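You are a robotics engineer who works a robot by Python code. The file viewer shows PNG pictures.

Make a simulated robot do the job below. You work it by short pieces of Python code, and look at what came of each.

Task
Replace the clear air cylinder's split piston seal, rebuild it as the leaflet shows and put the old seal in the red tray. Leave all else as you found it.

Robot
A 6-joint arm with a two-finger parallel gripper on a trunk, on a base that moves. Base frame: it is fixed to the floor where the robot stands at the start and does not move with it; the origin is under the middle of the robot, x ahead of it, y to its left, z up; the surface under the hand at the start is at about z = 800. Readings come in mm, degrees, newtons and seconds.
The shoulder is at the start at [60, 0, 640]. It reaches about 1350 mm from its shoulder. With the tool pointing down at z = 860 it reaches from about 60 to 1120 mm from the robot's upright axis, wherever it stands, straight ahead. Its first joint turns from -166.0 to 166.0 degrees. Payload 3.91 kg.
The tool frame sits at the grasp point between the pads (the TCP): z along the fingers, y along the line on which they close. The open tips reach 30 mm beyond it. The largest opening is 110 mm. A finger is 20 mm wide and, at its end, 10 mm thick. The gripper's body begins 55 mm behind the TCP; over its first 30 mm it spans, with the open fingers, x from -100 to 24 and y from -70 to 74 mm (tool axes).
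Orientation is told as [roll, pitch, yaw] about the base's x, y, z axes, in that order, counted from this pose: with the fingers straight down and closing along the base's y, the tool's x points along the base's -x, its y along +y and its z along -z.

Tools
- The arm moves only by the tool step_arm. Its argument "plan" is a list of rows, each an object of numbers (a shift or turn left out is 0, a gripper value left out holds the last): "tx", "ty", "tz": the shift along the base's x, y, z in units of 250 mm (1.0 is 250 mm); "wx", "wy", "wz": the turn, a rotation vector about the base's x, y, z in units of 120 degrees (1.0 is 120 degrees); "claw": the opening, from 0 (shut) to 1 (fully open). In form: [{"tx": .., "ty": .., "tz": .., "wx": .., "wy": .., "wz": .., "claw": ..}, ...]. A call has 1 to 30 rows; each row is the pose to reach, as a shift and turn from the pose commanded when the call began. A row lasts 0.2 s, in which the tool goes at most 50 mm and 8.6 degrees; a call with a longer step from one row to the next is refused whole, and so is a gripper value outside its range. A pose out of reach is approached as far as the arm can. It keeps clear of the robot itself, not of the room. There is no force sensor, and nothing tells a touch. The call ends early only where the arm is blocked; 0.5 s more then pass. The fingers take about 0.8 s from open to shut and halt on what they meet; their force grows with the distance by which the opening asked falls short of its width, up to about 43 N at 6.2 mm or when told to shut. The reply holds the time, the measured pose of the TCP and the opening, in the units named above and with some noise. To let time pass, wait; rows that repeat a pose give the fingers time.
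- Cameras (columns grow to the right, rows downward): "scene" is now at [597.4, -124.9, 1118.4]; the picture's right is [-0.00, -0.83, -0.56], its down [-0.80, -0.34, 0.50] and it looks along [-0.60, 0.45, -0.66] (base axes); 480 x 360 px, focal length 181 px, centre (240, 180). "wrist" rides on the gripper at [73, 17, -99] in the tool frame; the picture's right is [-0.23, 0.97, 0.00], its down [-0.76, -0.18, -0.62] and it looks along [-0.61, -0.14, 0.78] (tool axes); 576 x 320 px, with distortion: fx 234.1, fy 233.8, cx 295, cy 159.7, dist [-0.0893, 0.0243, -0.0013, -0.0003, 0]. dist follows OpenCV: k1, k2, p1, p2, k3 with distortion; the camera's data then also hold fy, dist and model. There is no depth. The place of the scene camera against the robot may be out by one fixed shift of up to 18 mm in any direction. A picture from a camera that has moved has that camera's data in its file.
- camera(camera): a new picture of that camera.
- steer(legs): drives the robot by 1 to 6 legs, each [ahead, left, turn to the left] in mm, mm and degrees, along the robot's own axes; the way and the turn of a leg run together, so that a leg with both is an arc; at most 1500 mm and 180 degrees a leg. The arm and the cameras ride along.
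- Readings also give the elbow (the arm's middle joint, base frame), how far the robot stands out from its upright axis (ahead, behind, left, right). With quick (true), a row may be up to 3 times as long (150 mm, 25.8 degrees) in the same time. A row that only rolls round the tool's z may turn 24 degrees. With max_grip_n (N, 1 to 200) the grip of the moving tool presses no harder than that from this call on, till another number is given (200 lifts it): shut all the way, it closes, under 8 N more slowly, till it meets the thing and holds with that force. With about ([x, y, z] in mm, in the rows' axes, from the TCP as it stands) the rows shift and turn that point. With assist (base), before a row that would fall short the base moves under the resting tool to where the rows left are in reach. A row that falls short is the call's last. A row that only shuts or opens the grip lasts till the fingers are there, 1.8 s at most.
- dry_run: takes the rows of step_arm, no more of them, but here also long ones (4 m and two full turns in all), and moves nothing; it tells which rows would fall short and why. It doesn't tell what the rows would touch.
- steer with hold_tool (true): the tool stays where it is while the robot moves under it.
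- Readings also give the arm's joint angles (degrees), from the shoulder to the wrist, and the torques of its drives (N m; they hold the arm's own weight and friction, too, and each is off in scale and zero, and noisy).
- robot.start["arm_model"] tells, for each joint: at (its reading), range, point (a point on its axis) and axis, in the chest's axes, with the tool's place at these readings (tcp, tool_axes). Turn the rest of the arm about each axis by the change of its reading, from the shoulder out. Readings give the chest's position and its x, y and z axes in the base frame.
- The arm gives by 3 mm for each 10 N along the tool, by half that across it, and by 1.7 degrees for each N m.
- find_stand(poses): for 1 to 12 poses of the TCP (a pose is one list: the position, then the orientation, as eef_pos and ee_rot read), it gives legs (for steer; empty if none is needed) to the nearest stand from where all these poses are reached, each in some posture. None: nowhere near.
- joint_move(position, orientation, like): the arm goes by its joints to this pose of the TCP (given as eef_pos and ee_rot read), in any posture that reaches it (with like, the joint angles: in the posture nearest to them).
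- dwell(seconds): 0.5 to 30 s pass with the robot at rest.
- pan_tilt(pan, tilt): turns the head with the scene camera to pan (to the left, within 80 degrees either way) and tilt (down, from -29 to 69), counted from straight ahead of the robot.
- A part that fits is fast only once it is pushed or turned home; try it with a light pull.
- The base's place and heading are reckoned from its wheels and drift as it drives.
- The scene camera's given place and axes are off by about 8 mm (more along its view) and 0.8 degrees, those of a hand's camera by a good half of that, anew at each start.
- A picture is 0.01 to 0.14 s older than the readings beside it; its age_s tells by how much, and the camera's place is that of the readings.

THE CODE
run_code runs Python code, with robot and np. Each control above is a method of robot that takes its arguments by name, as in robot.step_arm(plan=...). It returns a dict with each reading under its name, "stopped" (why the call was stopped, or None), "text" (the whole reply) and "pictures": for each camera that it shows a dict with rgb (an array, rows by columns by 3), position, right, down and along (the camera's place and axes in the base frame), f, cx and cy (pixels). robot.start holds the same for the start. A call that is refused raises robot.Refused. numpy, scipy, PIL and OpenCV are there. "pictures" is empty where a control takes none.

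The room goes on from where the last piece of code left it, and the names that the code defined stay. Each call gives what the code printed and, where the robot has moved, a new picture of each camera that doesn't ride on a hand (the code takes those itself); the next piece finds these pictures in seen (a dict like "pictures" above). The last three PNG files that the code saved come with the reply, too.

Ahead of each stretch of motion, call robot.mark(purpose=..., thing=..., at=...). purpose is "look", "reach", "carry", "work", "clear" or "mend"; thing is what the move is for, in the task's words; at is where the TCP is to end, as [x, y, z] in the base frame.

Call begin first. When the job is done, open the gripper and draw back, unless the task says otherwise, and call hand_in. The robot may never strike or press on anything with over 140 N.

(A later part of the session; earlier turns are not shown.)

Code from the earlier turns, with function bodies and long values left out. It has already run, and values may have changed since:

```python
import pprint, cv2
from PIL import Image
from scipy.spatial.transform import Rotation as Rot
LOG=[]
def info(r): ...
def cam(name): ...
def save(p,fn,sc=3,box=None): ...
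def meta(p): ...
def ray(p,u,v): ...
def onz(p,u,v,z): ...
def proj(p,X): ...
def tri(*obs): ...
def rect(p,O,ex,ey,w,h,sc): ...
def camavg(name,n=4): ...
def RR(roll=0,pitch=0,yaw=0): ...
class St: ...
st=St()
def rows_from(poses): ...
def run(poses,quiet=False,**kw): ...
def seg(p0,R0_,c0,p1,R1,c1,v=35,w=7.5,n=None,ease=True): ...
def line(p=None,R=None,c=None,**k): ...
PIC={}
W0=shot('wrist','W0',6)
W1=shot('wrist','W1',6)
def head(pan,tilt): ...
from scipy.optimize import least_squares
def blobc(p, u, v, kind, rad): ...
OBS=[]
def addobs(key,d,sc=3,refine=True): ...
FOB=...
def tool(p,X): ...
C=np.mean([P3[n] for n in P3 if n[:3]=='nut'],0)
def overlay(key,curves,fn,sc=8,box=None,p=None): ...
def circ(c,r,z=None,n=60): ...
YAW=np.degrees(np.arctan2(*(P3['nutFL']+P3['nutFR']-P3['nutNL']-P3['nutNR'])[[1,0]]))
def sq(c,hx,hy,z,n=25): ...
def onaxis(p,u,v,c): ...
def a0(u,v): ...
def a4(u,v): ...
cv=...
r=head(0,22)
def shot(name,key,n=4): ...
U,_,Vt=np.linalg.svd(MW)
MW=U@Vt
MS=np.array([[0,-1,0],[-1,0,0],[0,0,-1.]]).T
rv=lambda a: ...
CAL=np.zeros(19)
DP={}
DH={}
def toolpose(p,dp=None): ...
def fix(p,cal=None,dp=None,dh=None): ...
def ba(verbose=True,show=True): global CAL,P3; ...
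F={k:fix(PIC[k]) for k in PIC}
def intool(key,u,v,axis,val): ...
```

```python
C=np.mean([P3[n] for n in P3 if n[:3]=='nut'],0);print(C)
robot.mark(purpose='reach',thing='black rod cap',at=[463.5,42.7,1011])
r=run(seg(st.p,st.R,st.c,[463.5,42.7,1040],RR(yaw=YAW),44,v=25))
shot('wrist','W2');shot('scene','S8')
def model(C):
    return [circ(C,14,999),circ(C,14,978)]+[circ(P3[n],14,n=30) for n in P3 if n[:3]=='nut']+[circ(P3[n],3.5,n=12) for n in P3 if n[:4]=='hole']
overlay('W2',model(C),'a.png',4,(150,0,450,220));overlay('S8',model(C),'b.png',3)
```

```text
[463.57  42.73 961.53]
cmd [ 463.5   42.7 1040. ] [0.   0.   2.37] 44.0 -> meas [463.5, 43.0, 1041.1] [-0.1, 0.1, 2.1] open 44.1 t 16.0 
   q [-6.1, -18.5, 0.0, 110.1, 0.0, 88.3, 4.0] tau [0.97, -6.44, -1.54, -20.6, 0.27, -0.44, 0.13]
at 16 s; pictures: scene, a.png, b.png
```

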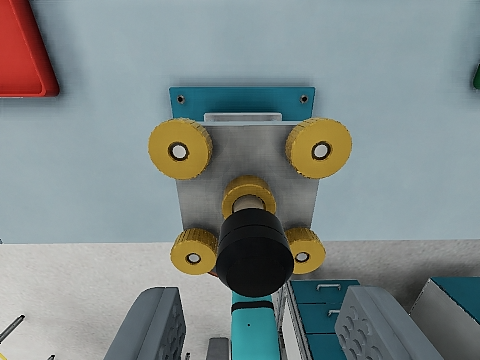

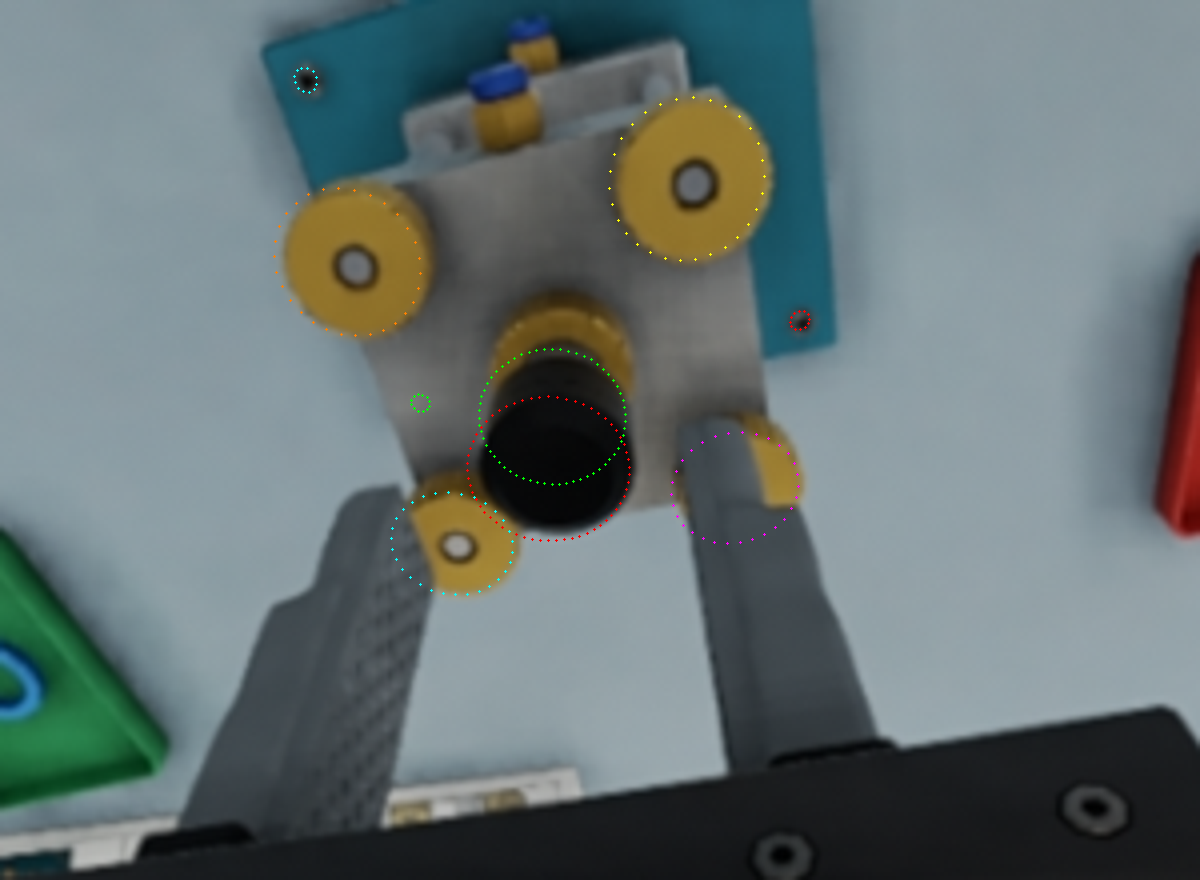

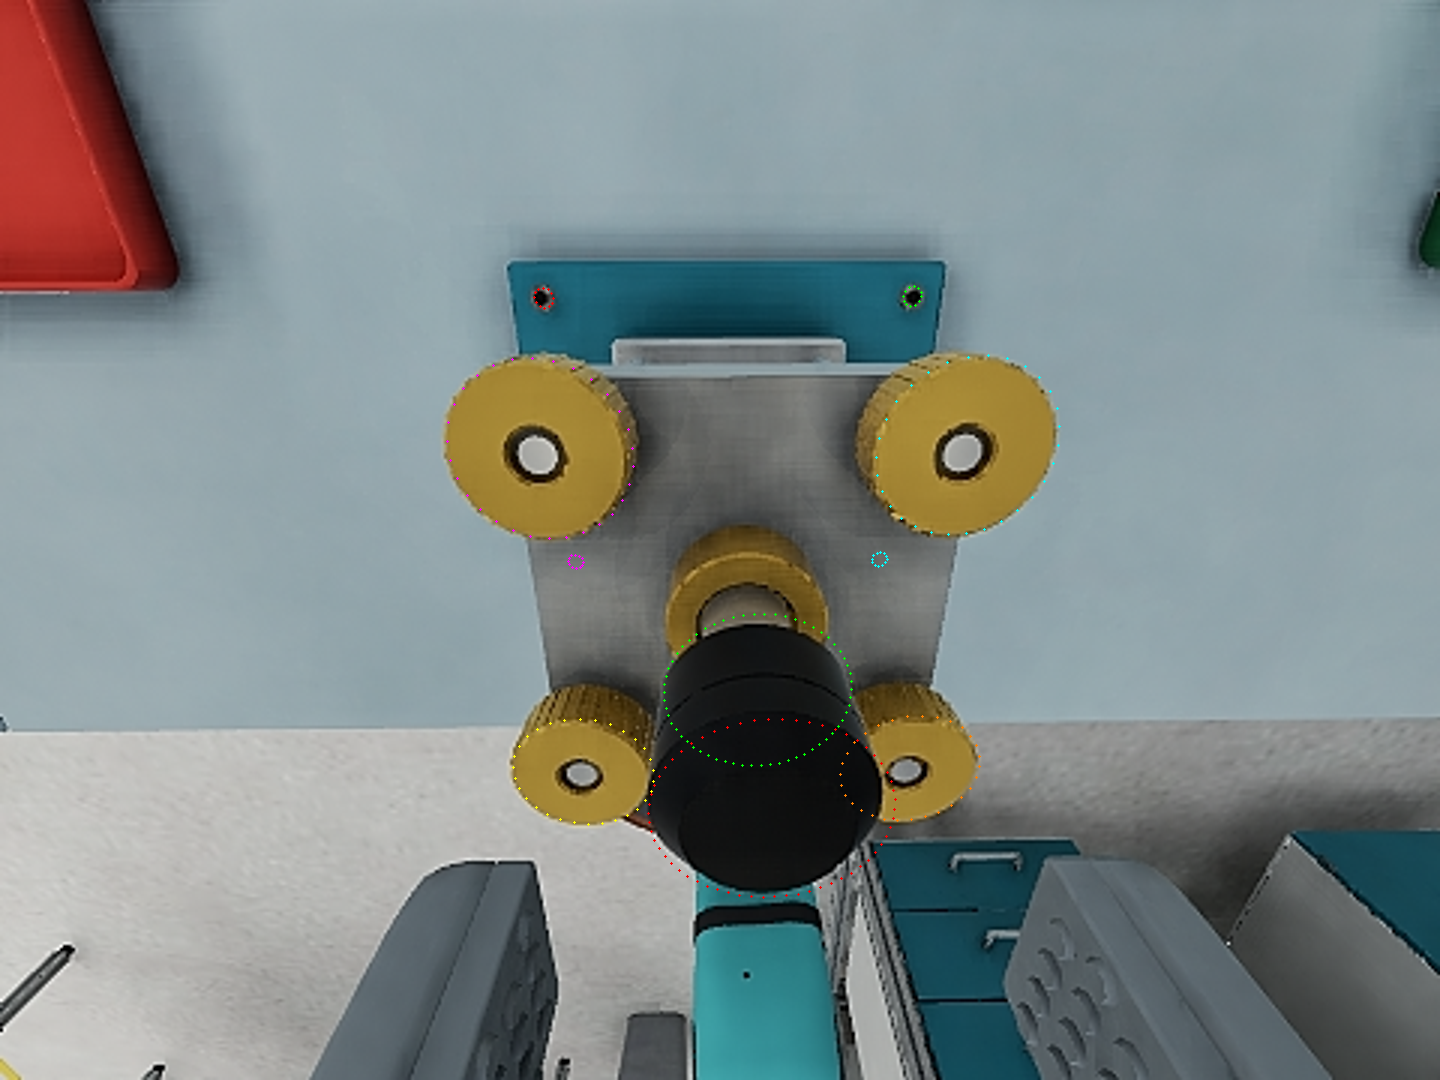

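```python
def auto(key,names):
    q=fix(PIC[key])
    for n in names:
        u,v=proj(q,P3[n])[0]; sc=q['f']/((P3[n]-q['position'])@q['along'])
        kind='nut' if n[:3]=='nut' else 'hole'
        rad=int(max(5,round(sc*(8.5 if kind=='nut' else 7.5))))
        u2,v2=blobc(PIC[key],u,v,kind,rad); u2,v2=blobc(PIC[key],u2,v2,kind,rad)
        print(key,n,'d',round(u2-u,1),round(v2-v,1)); OBS.append((key,n,u2,v2,0.3))
auto('W2',['nutNR','nutNL','nutFR','holeNR','holeFL']);auto('S8',['nutFL','nutFR','nutNL','nutNR','holeFL','holeFR'])
FOB+=[('S8',1,1,533,862),('S8',-1,1,558,992),('S8',1,-1,1046,858),('S8',-1,-1,1004,988),('W2',-1,-1,(150+400/4)*3,486/4*3)]
ba()
C=np.mean([P3[n] for n in P3 if n[:3]=='nut'],0);print(C)
YAW=np.degrees(np.arctan2(*(P3['nutFL']+P3['nutFR']-P3['nutNL']-P3['nutNR'])[[1,0]]));print('yaw',YAW)
cv=[circ(C+[0,.8,0],13.5,996.5),circ(C+[0,.8,0],13.5,978),circ(C+[0,.8,0],10.5,999),circ(C,14,957),circ(C,14,944),circ(P3['nutFR'],14,949),sq(C,42,42,944)]
overlay('S4',cv,'b.png',8,(210,190,370,345));overlay('S8',cv,'a.png',7,(140,110,360,305))
```

```text
W2 nutNR d 2.0 0.5
W2 nutNL d 2.0 0.5
W2 nutFR d 1.6 0.3
W2 holeNR d 0.8 0.2
W2 holeFL d 0.5 0.4
S8 nutFL d -1.8 0.1
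S8 nutFR d -1.3 0.6
S8 nutNL d -1.2 0.4
S8 nutNR d -7.7 1.6
S8 holeFL d -0.4 0.1
S8 holeFR d -0.2 0.3
  res S8 nutNR [ 6.2  -0.58]
  fing S6 1 -1 [ 1.16 -0.11]
  fing W1 1 -1 [0.27 1.05]
  fing W1 -1 1 [-1.26  0.61]
  fing S8 -1 -1 [-1.31 -0.2 ]
cost 41.73677912865737 209
cal [-1.84  7.21  2.64 -0.21 -0.09 -0.32 -8.19  8.58 -3.76  0.13 -0.11  0.07 -0.15 -1.62 -5.32 -1.25  0.72  0.19  0.37]
sd  [0.59 0.52 0.61 0.21 0.15 0.17 1.5  0.83 0.78 0.25 0.25 0.18 1.38 0.79 0.69 0.17 0.23 0.07 0.13]
pose 0 [-0.34  0.67 -0.15  0.03 -0.    0.02]
pose 1 [ 0.24  0.15  0.12 -0.06  0.02 -0.09]
pose 2 [ 0.08 -1.49  0.03  0.02 -0.01  0.07]
holeFL [517.19 115.52 814.79] [1.03 1.18 1.31]
holeFR [523.29 -26.3  814.76] [0.9  0.87 1.3 ]
holeNL [405.16 110.92 814.77] [1.24 1.27 1.32]
holeNR [411.08 -31.01 814.76] [1.03 0.92 1.31]
l3 [ 866.84 -215.16 1038.6 ] [3.55 1.82 2.57]
l4 [ 866.31 -314.03 1038.65] [3.94 3.68 2.7 ]
leafL [734.73  -9.51 807.67] [1.63 1.44 2.68]
leafR [ 736.37 -423.44  806.32] [2.12 3.5  3.8 ]
nutFL [495.03  76.22 962.39] [0.65 0.84 0.63]
nutFR [497.81  11.31 962.32] [0.58 0.72 0.61]
nutNL [430.02  73.63 962.24] [0.69 0.85 0.62]
nutNR [432.52   8.74 962.37] [0.64 0.74 0.62]
ring [ 621.33 -276.7   812.52] [1.42 1.66 2.69]
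tcorner [ 318.76 -458.52  803.83] [2.41 6.27 5.3 ]
[463.84  42.48 962.33]
yaw 2.2685674280599577
at 16 s; pictures: b.png, a.png
```

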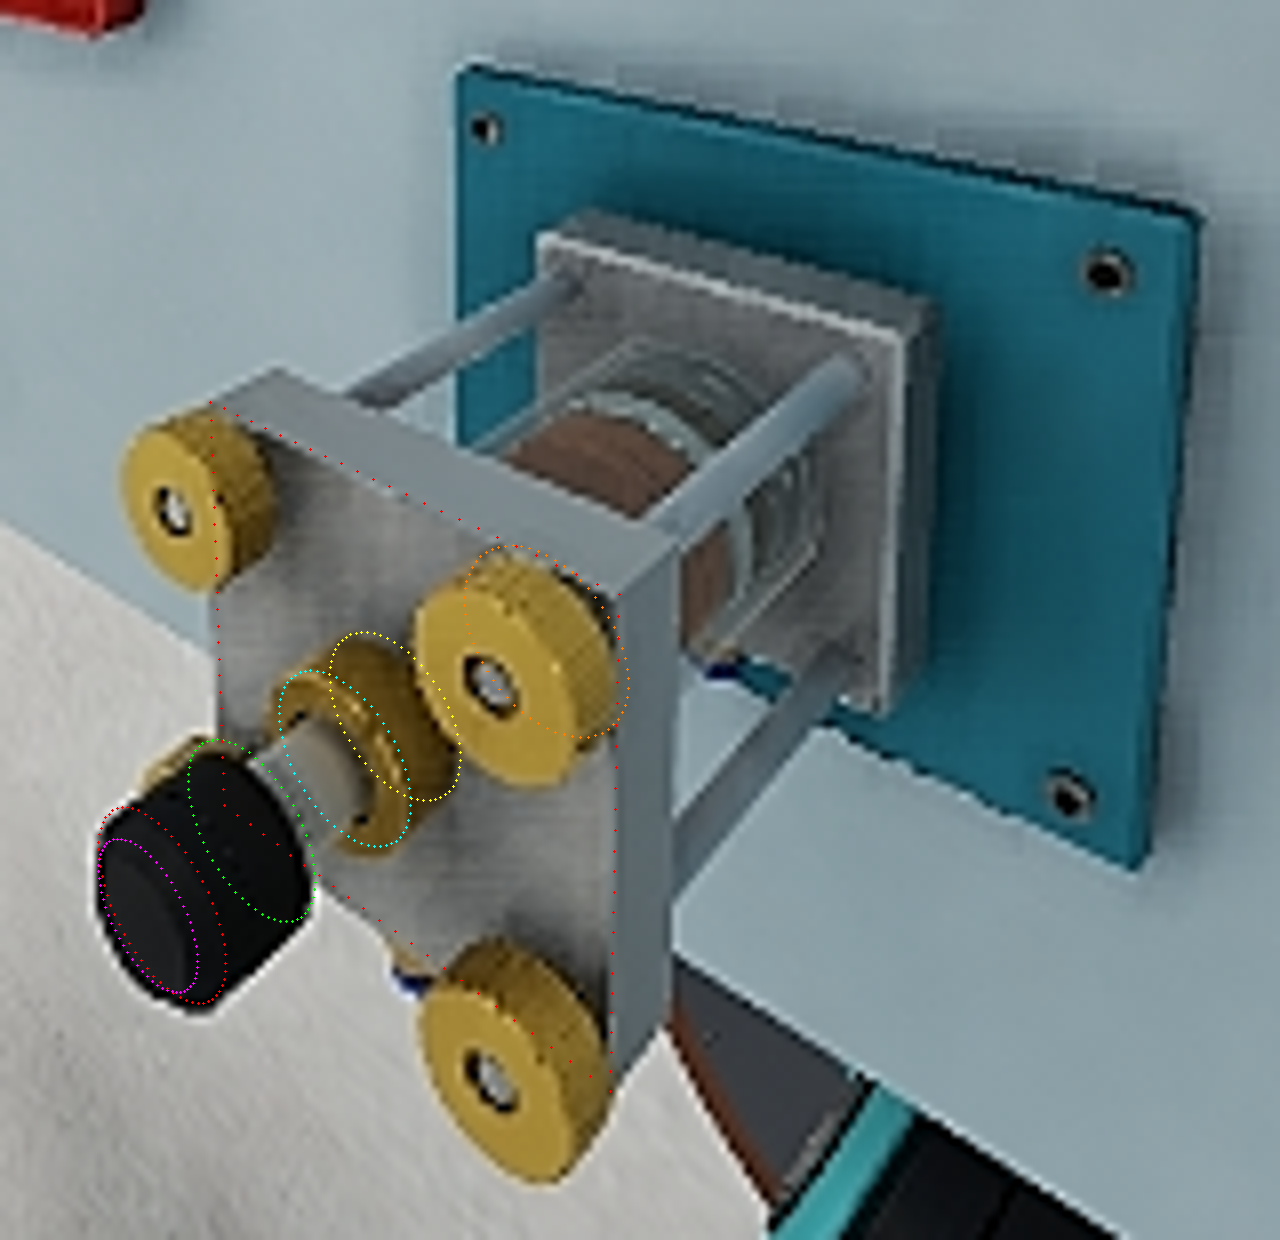

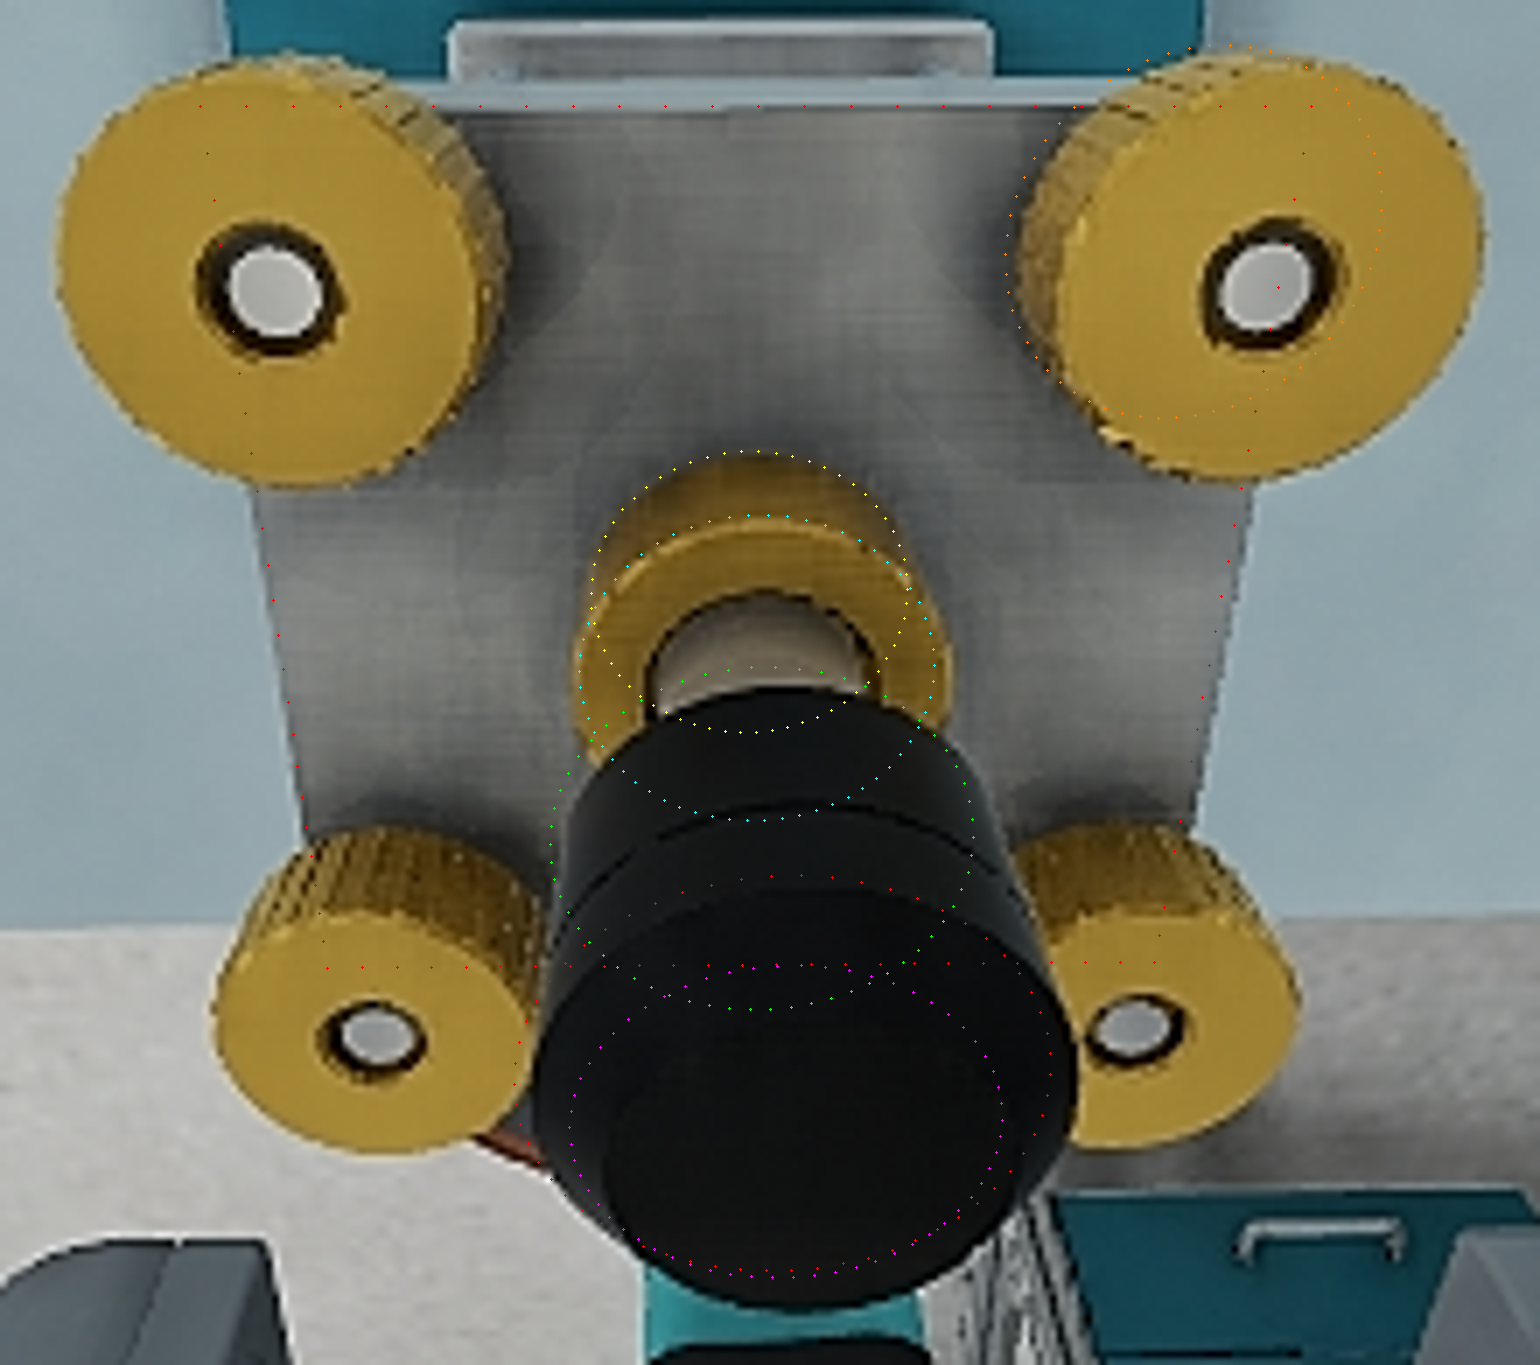

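```python
OBS=[o for o in OBS if not (o[0]=='S8' and o[1]=='nutNR')]
ba(False); C=np.mean([P3[n] for n in P3 if n[:3]=='nut'],0);print(C,DP[2])
def grip(c,force=200,**kw):
    r=run([(st.p,st.R,c)],max_grip_n=force,**kw); return r
r=run(line([463.7,43.6,1011.5],c=38,v=10))
r=grip(0)
shot('wrist','W3');shot('scene','S9')
save(PIC['W3'],'a.png',4,(150,0,450,220));save(PIC['S9'],'b.png',3)
```

```text
[463.83  42.53 962.23] [ 0.03 -1.32  0.06  0.01 -0.01  0.03]
cmd [ 463.7   43.6 1011.5] [0.   0.   2.37] 38.0 -> meas [461.9, 43.6, 1013.5] [0.0, 0.2, 2.7] open 38.1 t 17.5 
   q [-6.2, -18.6, 0.0, 113.2, 0.0, 85.6, 3.6] tau [-0.17, -7.02, -2.09, -20.84, 0.21, -0.45, 0.1]
cmd [ 463.7   43.6 1011.5] [0.   0.   2.37] 0 -> meas [461.4, 43.6, 1013.5] [0.0, 0.0, 2.6] open 26.8 t 18.1 
   q [-6.2, -18.8, 0.0, 113.3, 0.0, 85.4, 3.6] tau [1.18, -5.95, -1.33, -21.33, 0.12, -0.34, 0.23]
at 18 s; pictures: scene, a.png, b.png
```

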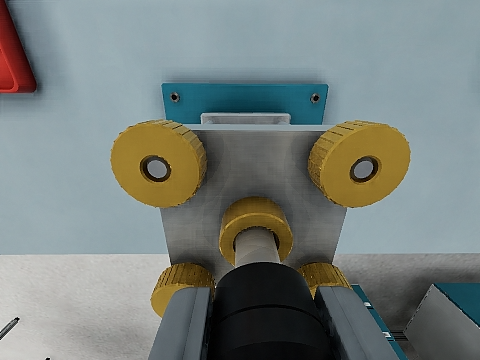

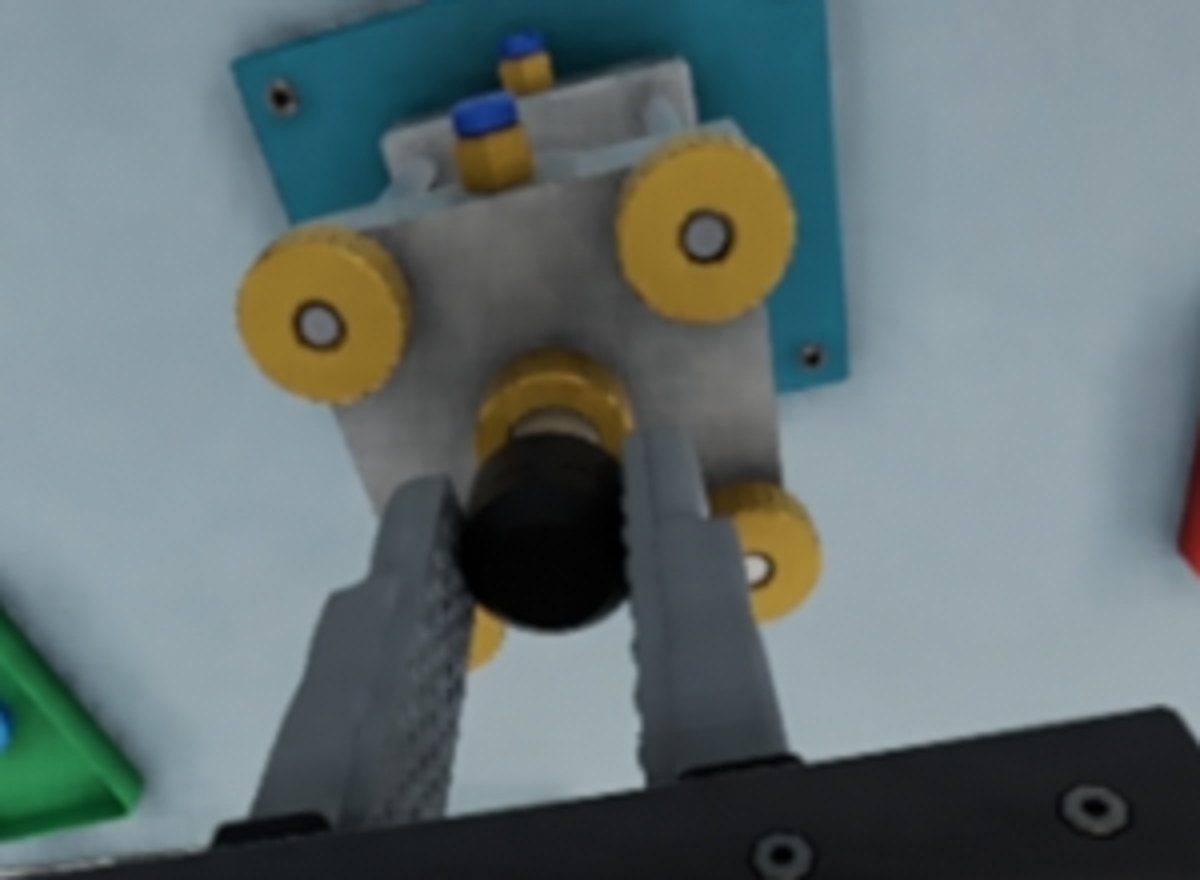

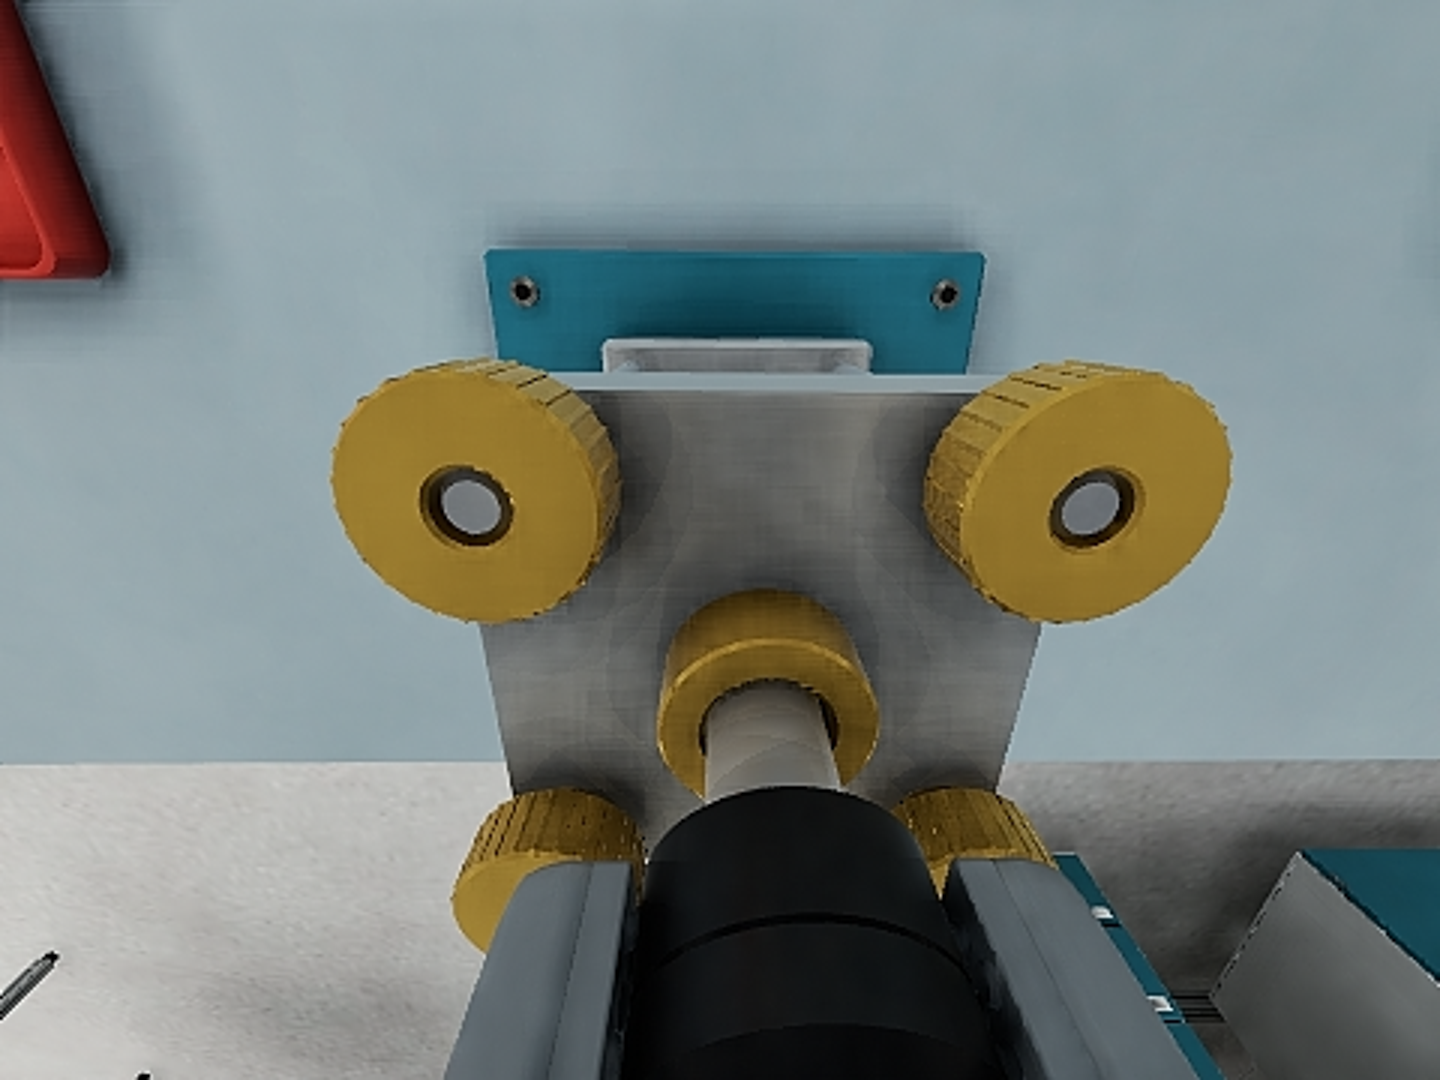

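```python
auto('W3',['nutNR','nutNL','holeNR','holeFL']);auto('S9',['nutFL','nutFR','holeFL','holeFR'])
ba()
def cmp(key):
    p=PIC[key];q=fix(p);t,R=q['T']
    print(key,'cmd',p['cmd'][0] if 'cmd' in p else None,'read',p['eef'],p['rot'],'true',t,R.as_euler('xyz',degrees=True),'repcam-truecam',p['position']-q['position'])
for k in ['W0','W1','W2','W3','S4','S5','S6','S8','S9']: cmp(k)
```

```text
W3 nutNR d 1.0 -0.9
W3 nutNL d 1.4 -1.2
W3 holeNR d 0.3 -0.7
W3 holeFL d 0.6 -0.6
S9 nutFL d -2.3 3.0
S9 nutFR d -2.2 3.2
S9 holeFL d -0.4 1.3
S9 holeFR d -0.5 1.3
  fing S6 1 -1 [ 1.27 -0.03]
  fing W1 -1 -1 [ 0.92 -0.44]
  fing W1 1 -1 [0.45 0.99]
  fing W1 -1 1 [-1.13  0.63]
  fing S8 -1 -1 [-1.25 -0.19]
cost 21.13681734331182 231
cal [-1.9   6.96  2.87 -0.18 -0.03 -0.34 -8.06  8.52 -3.67  0.14 -0.09  0.09 -0.11 -1.51 -5.45 -1.23  0.7   0.19  0.37]
sd  [0.57 0.47 0.57 0.19 0.15 0.17 1.48 0.82 0.74 0.24 0.23 0.17 1.37 0.77 0.66 0.16 0.23 0.06 0.13]
pose 0 [-0.42  0.9  -0.23  0.03  0.    0.04]
pose 1 [ 0.13  0.49  0.25 -0.06  0.05 -0.06]
pose 2 [-0.15 -0.92  0.18  0.   -0.    0.02]
pose 4 [ 0.46 -0.49 -0.21  0.03 -0.03  0.01]
holeFL [516.85 116.16 814.64] [0.92 0.95 1.14]
holeFR [522.99 -25.82 814.63] [0.81 0.75 1.13]
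holeNL [404.67 111.53 814.63] [1.12 1.06 1.15]
holeNR [410.74 -30.62 814.63] [0.91 0.8  1.14]
l3 [ 867.01 -214.67 1038.39] [3.49 1.88 2.54]
l4 [ 866.51 -313.51 1038.45] [3.88 3.68 2.68]
leafL [734.69  -8.81 807.22] [1.55 1.36 2.56]
leafR [ 736.65 -423.2   805.78] [2.1  3.49 3.75]
nutFL [494.77  76.79 962.38] [0.56 0.68 0.54]
nutFR [497.54  11.78 962.34] [0.5  0.61 0.52]
nutNL [429.69  74.14 962.27] [0.6  0.68 0.53]
nutNR [432.4    9.04 962.34] [0.55 0.62 0.53]
ring [ 621.35 -276.45  811.99] [1.4  1.71 2.66]
tcorner [ 318.95 -458.11  804.  ] [2.31 6.13 5.18]
W0 cmd [ 564.1 -185.7 1078.9] read [ 564.1 -185.6 1078.8] [0.  0.1 0. ] true [ 563.68 -184.7  1078.57] [0.03 0.1  0.04] repcam-truecam [ 2.26 -7.96 -2.59]
W1 cmd [ 440.  -20. 1090.] read [ 438.7  -20.2 1089.1] [-0.1  0.1  0. ] true [ 438.83  -19.71 1089.35] [-0.16  0.15 -0.06] repcam-truecam [-0.21 -7.92 -2.25]
W2 cmd [ 463.5   42.7 1040. ] read [ 463.5   43.  1041.1] [-0.1  0.1  2.1] true [ 463.35   42.08 1041.28] [-0.1   0.1   2.12] repcam-truecam [ 1.28 -5.83 -4.04]
W3 cmd [ 463.7   43.6 1011.5] read [ 461.4   43.6 1013.5] [0.  0.  2.6] true [ 461.86   43.11 1013.29] [ 0.03 -0.03  2.61] repcam-truecam [ 3.06 -5.28 -3.04]
S4 cmd None read [ 564.1 -185.6 1078.8] [0.  0.1 0. ] true [ 563.68 -184.7  1078.57] [0.03 0.1  0.04] repcam-truecam [  9.83 -12.57   8.33]
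S5 cmd [ 440.  -20. 1090.] read [ 438.7  -20.2 1089.1] [-0.1  0.1  0. ] true [ 438.83  -19.71 1089.35] [-0.16  0.15 -0.06] repcam-truecam [  8.82 -10.56   9.07]
S6 cmd [ 440.  -20. 1090.] read [ 438.7  -20.2 1089.1] [-0.1  0.1  0. ] true [ 438.83  -19.71 1089.35] [-0.16  0.15 -0.06] repcam-truecam [10.02 -6.51  9.23]
S8 cmd [ 463.5   42.7 1040. ] read [ 463.5   43.  1041.1] [-0.1  0.1  2.1] true [ 463.35   42.08 1041.28] [-0.1   0.1   2.12] repcam-truecam [10.62 -5.09  8.51]
S9 cmd [ 463.7   43.6 1011.5] read [ 461.4   43.6 1013.5] [0.  0.  2.6] true [ 461.86   43.11 1013.29] [ 0.03 -0.03  2.61] repcam-truecam [10.49 -5.25  8.07]
at 18 s; pictures: none, as the robot has not moved
```

```python
CAPGRIP=dict(cmd=st.p.copy(),read=np.array(st.last['eef_pos']))
robot.mark(purpose='work',thing='black rod cap',at=[462,43,1030])
r=run(line([462.3,43.6,1028],v=3))
shot('wrist','W4');shot('scene','S10')
save(PIC['W4'],'a.png',4,(150,0,450,220));save(PIC['S10'],'b.png',3)
```

```text
cmd [ 462.3   43.6 1028. ] [0.   0.   2.37] 0.0 -> meas [459.5, 44.8, 1029.8] [0.1, -0.4, 2.6] open 26.8 t 20.1 
   q [-6.2, -19.0, 0.0, 111.8, 0.0, 86.7, 3.6] tau [0.48, -9.29, -1.09, -22.94, 0.1, 0.31, 0.21]
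at 20 s; pictures: scene, a.png, b.png
```

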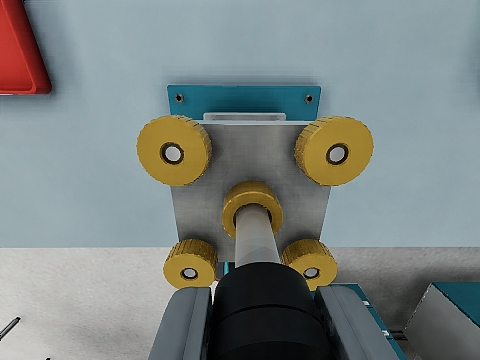

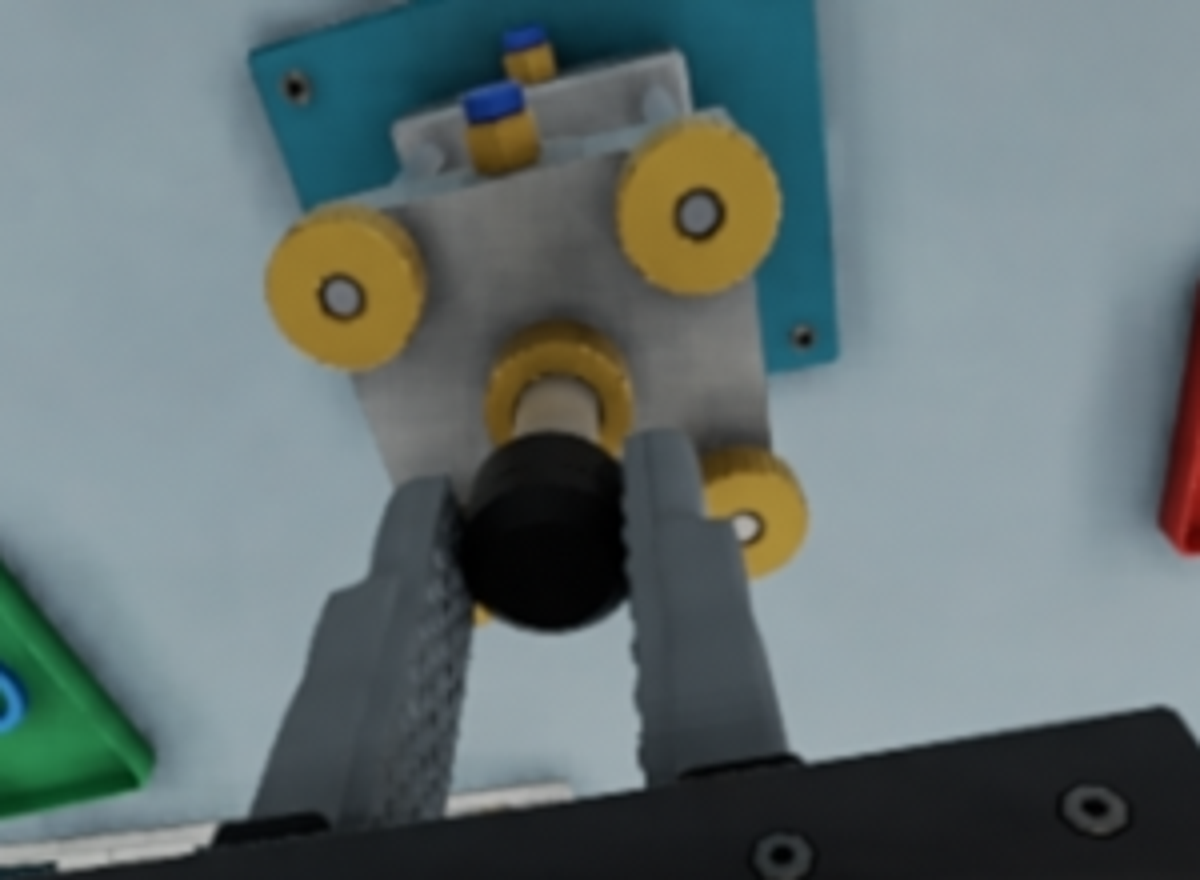

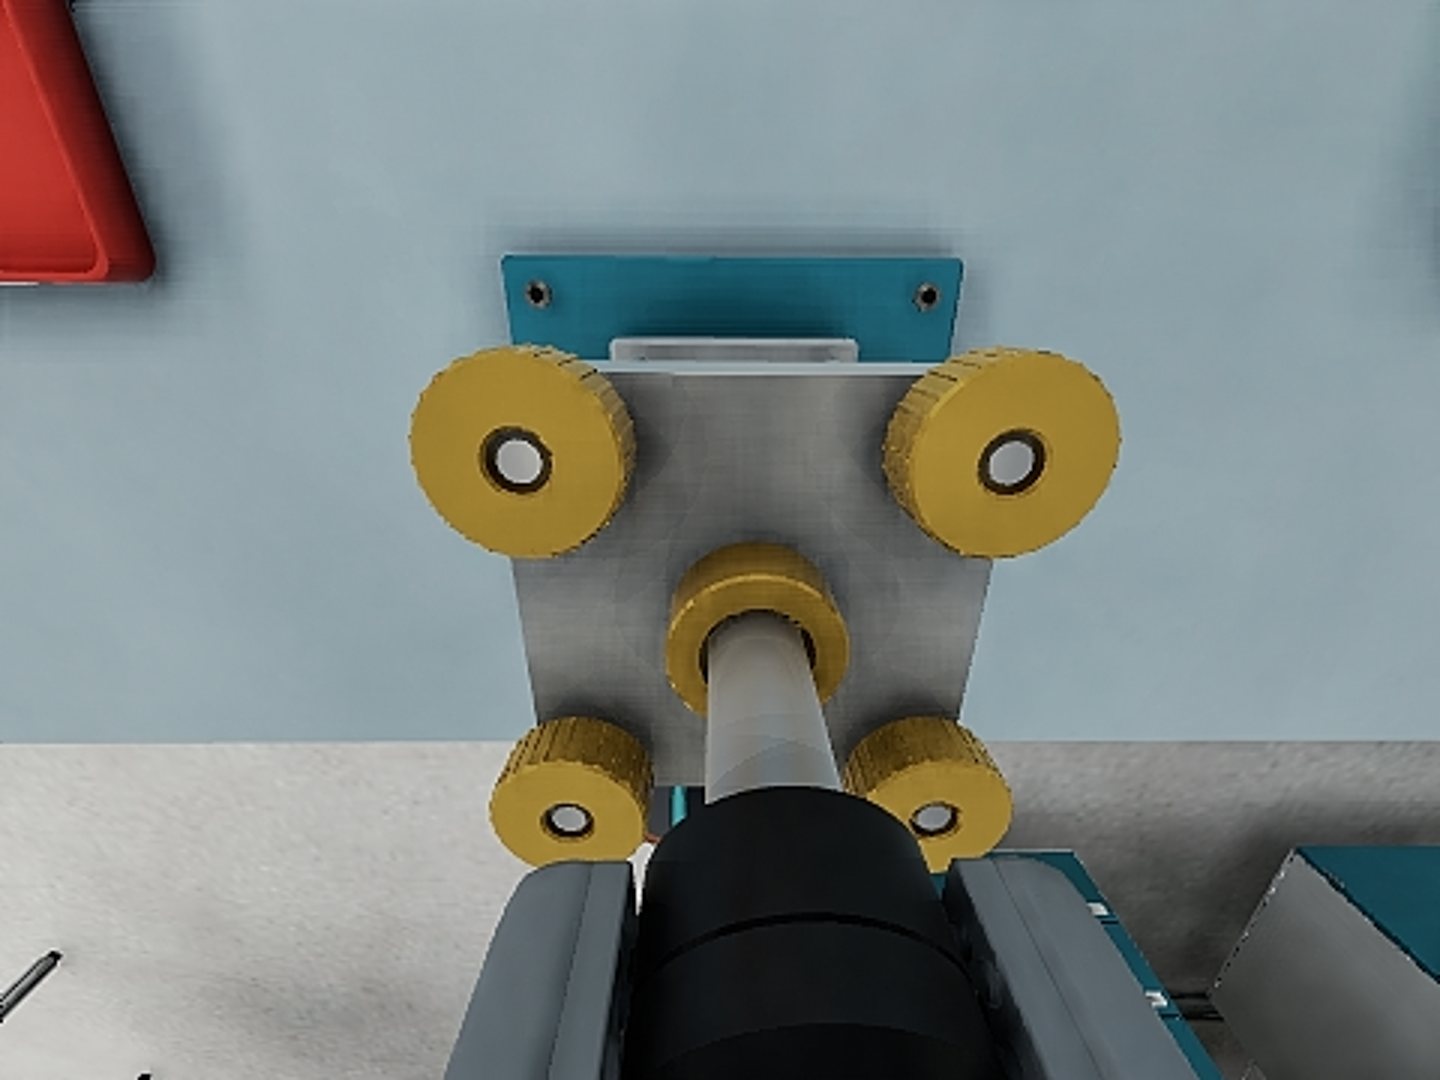

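```python
r=run(line([464,42.8,1058],v=6))
shot('scene','S11');save(PIC['S11'],'b.png',3)
```

```text
cmd [ 464.    42.8 1058. ] [0.   0.   2.37] 0.0 -> meas [461.9, 41.5, 1060.2] [0.0, -0.3, 2.5] open 26.8 t 21.9 
   q [-5.9, -18.6, 0.0, 108.2, 0.0, 90.1, 3.3] tau [0.48, -5.66, -1.57, -19.88, 0.35, -0.15, -0.01]
at 22 s; pictures: scene, b.png
```

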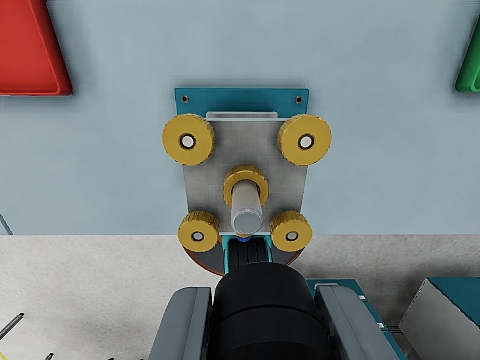

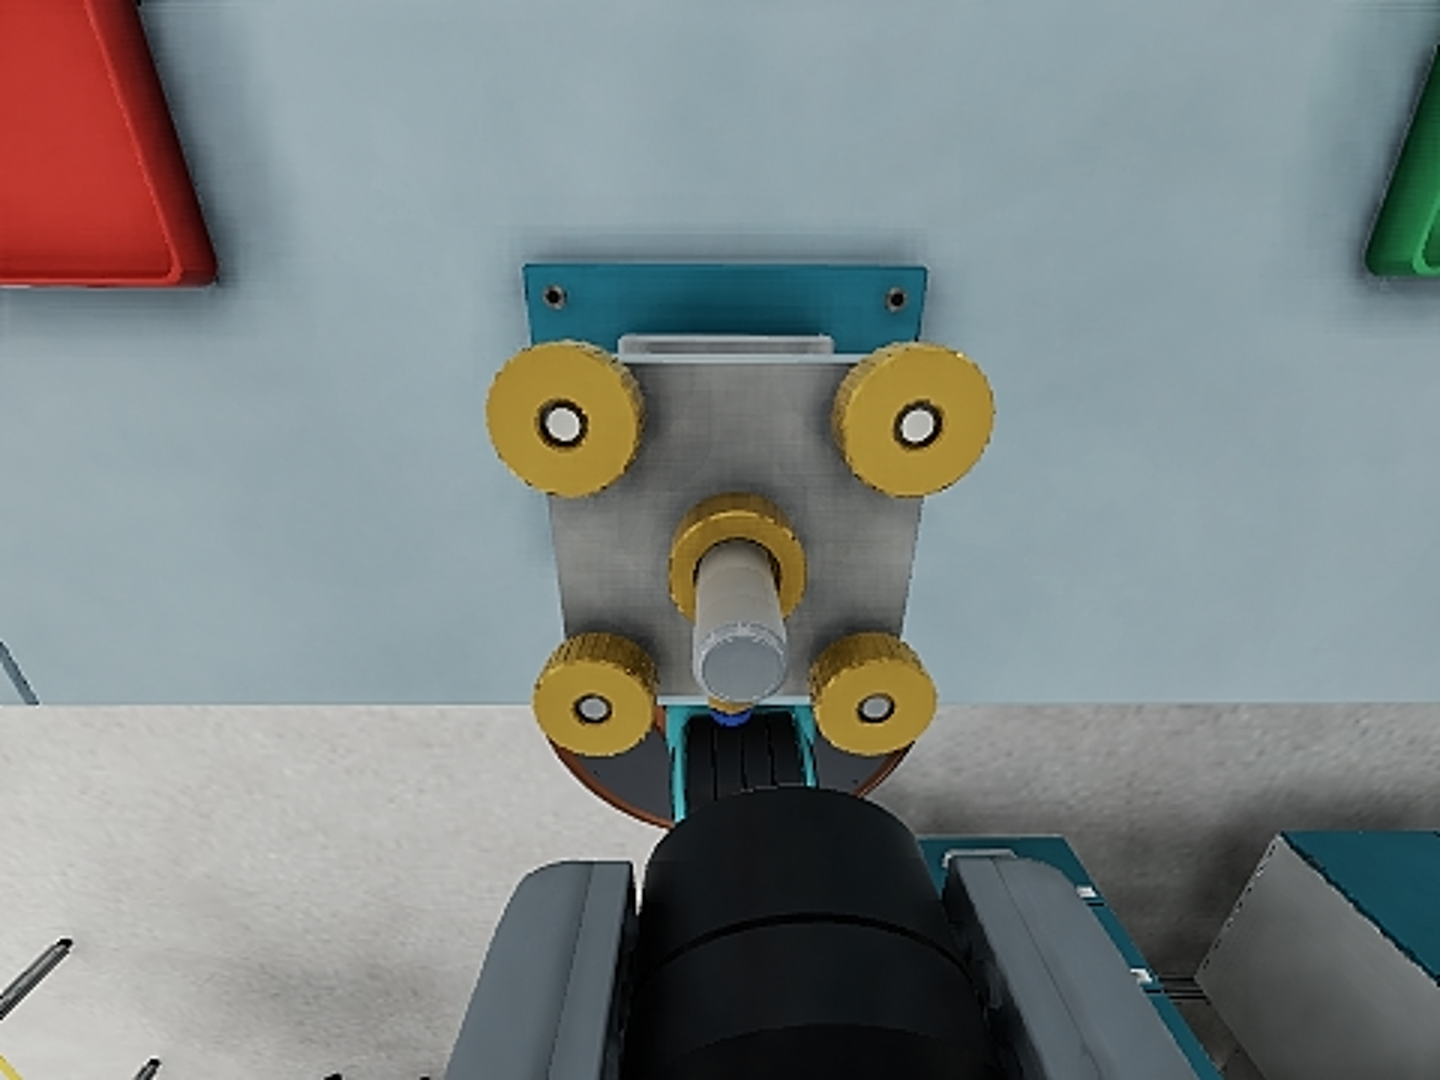

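```python
def path(wps,v=38,w=7.5,blend=40,vend=12,vstart=14):
    # wps: list of (p,R,c); None keeps the last. Corners are rounded; speed is eased at both ends.
    P=[st.p.copy()];Rs=[st.R];Cs=[st.c]
    for p,R,c in wps:
        P.append(P[-1] if p is None else np.array(p,float));Rs.append(Rs[-1] if R is None else R);Cs.append(Cs[-1] if c is None else c)
    n=len(P)-1; RV=[(Rs[i+1]*Rs[i].inv()).as_rotvec() for i in range(n)]
    L=[max(np.linalg.norm(P[i+1]-P[i]),np.degrees(np.linalg.norm(RV[i]))*v/w,1e-3) for i in range(n)]; S=np.r_[0,np.cumsum(L)]
    bl=[0]+[min(blend[i-1] if hasattr(blend,'__len__') else blend,L[i-1]*.5,L[i]*.5) for i in range(1,n)]+[0]
    def lin(s):
        i=min(n-1,np.searchsorted(S,s,'right')-1);t=(s-S[i])/L[i]
        return P[i]+(P[i+1]-P[i])*t,Rot.from_rotvec(RV[i]*t)*Rs[i],Cs[i]+(Cs[i+1]-Cs[i])*t
    def at(s):
        p,R,c=lin(s)
        for i in range(1,n):
            if abs(s-S[i])<bl[i]:
                t=(s-S[i]+bl[i])/(2*bl[i]);a=lin(S[i]-bl[i])[0];b=lin(S[i]+bl[i])[0];p=(1-t)**2*a+2*t*(1-t)*P[i]+t*t*b
        return p,R,c
    g=np.linspace(0,S[-1],400);acc=6.0
    sp=np.minimum(v,np.minimum(np.sqrt(vstart**2*.3+2*acc*1.5*g),np.sqrt(vend**2*.3+2*acc*(S[-1]-g))))
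    T=np.r_[0,np.cumsum(np.diff(g)/sp[1:])];N=int(np.ceil(T[-1]))
    out=[at(np.interp(T[-1]*k/N,T,g)) for k in range(1,N+1)]; out[-1]=(P[-1],Rs[-1],Cs[-1]); return out
def err(): return np.array(st.last['eef_pos'])-st.p
def rerr(): return np.degrees((RR(*st.last['ee_rot'])*st.R.inv()).as_rotvec())
RY=RR(yaw=YAW)
robot.mark(purpose='carry',thing='black rod cap',at=[380,-100,836])
r=run(path([([390,-95,1050],RY,None),([380,-100,848],RY,None)],blend=50))
shot('wrist','W5');shot('scene','S12')
save(PIC['W5'],'a.png',3);save(PIC['S12'],'b.png',3)
```

```text
cmd [ 380. -100.  848.] [0.   0.   2.27] 0.0 -> meas [378.2, -100.3, 849.0] [0.2, 0.1, 2.1] open 26.8 t 25.0 
   q [17.6, -23.7, 0.0, 134.0, 0.1, 69.7, -19.8] tau [0.81, -1.19, -1.73, -20.82, 0.19, -0.09, 0.01]
at 25 s; pictures: scene, a.png, b.png
```

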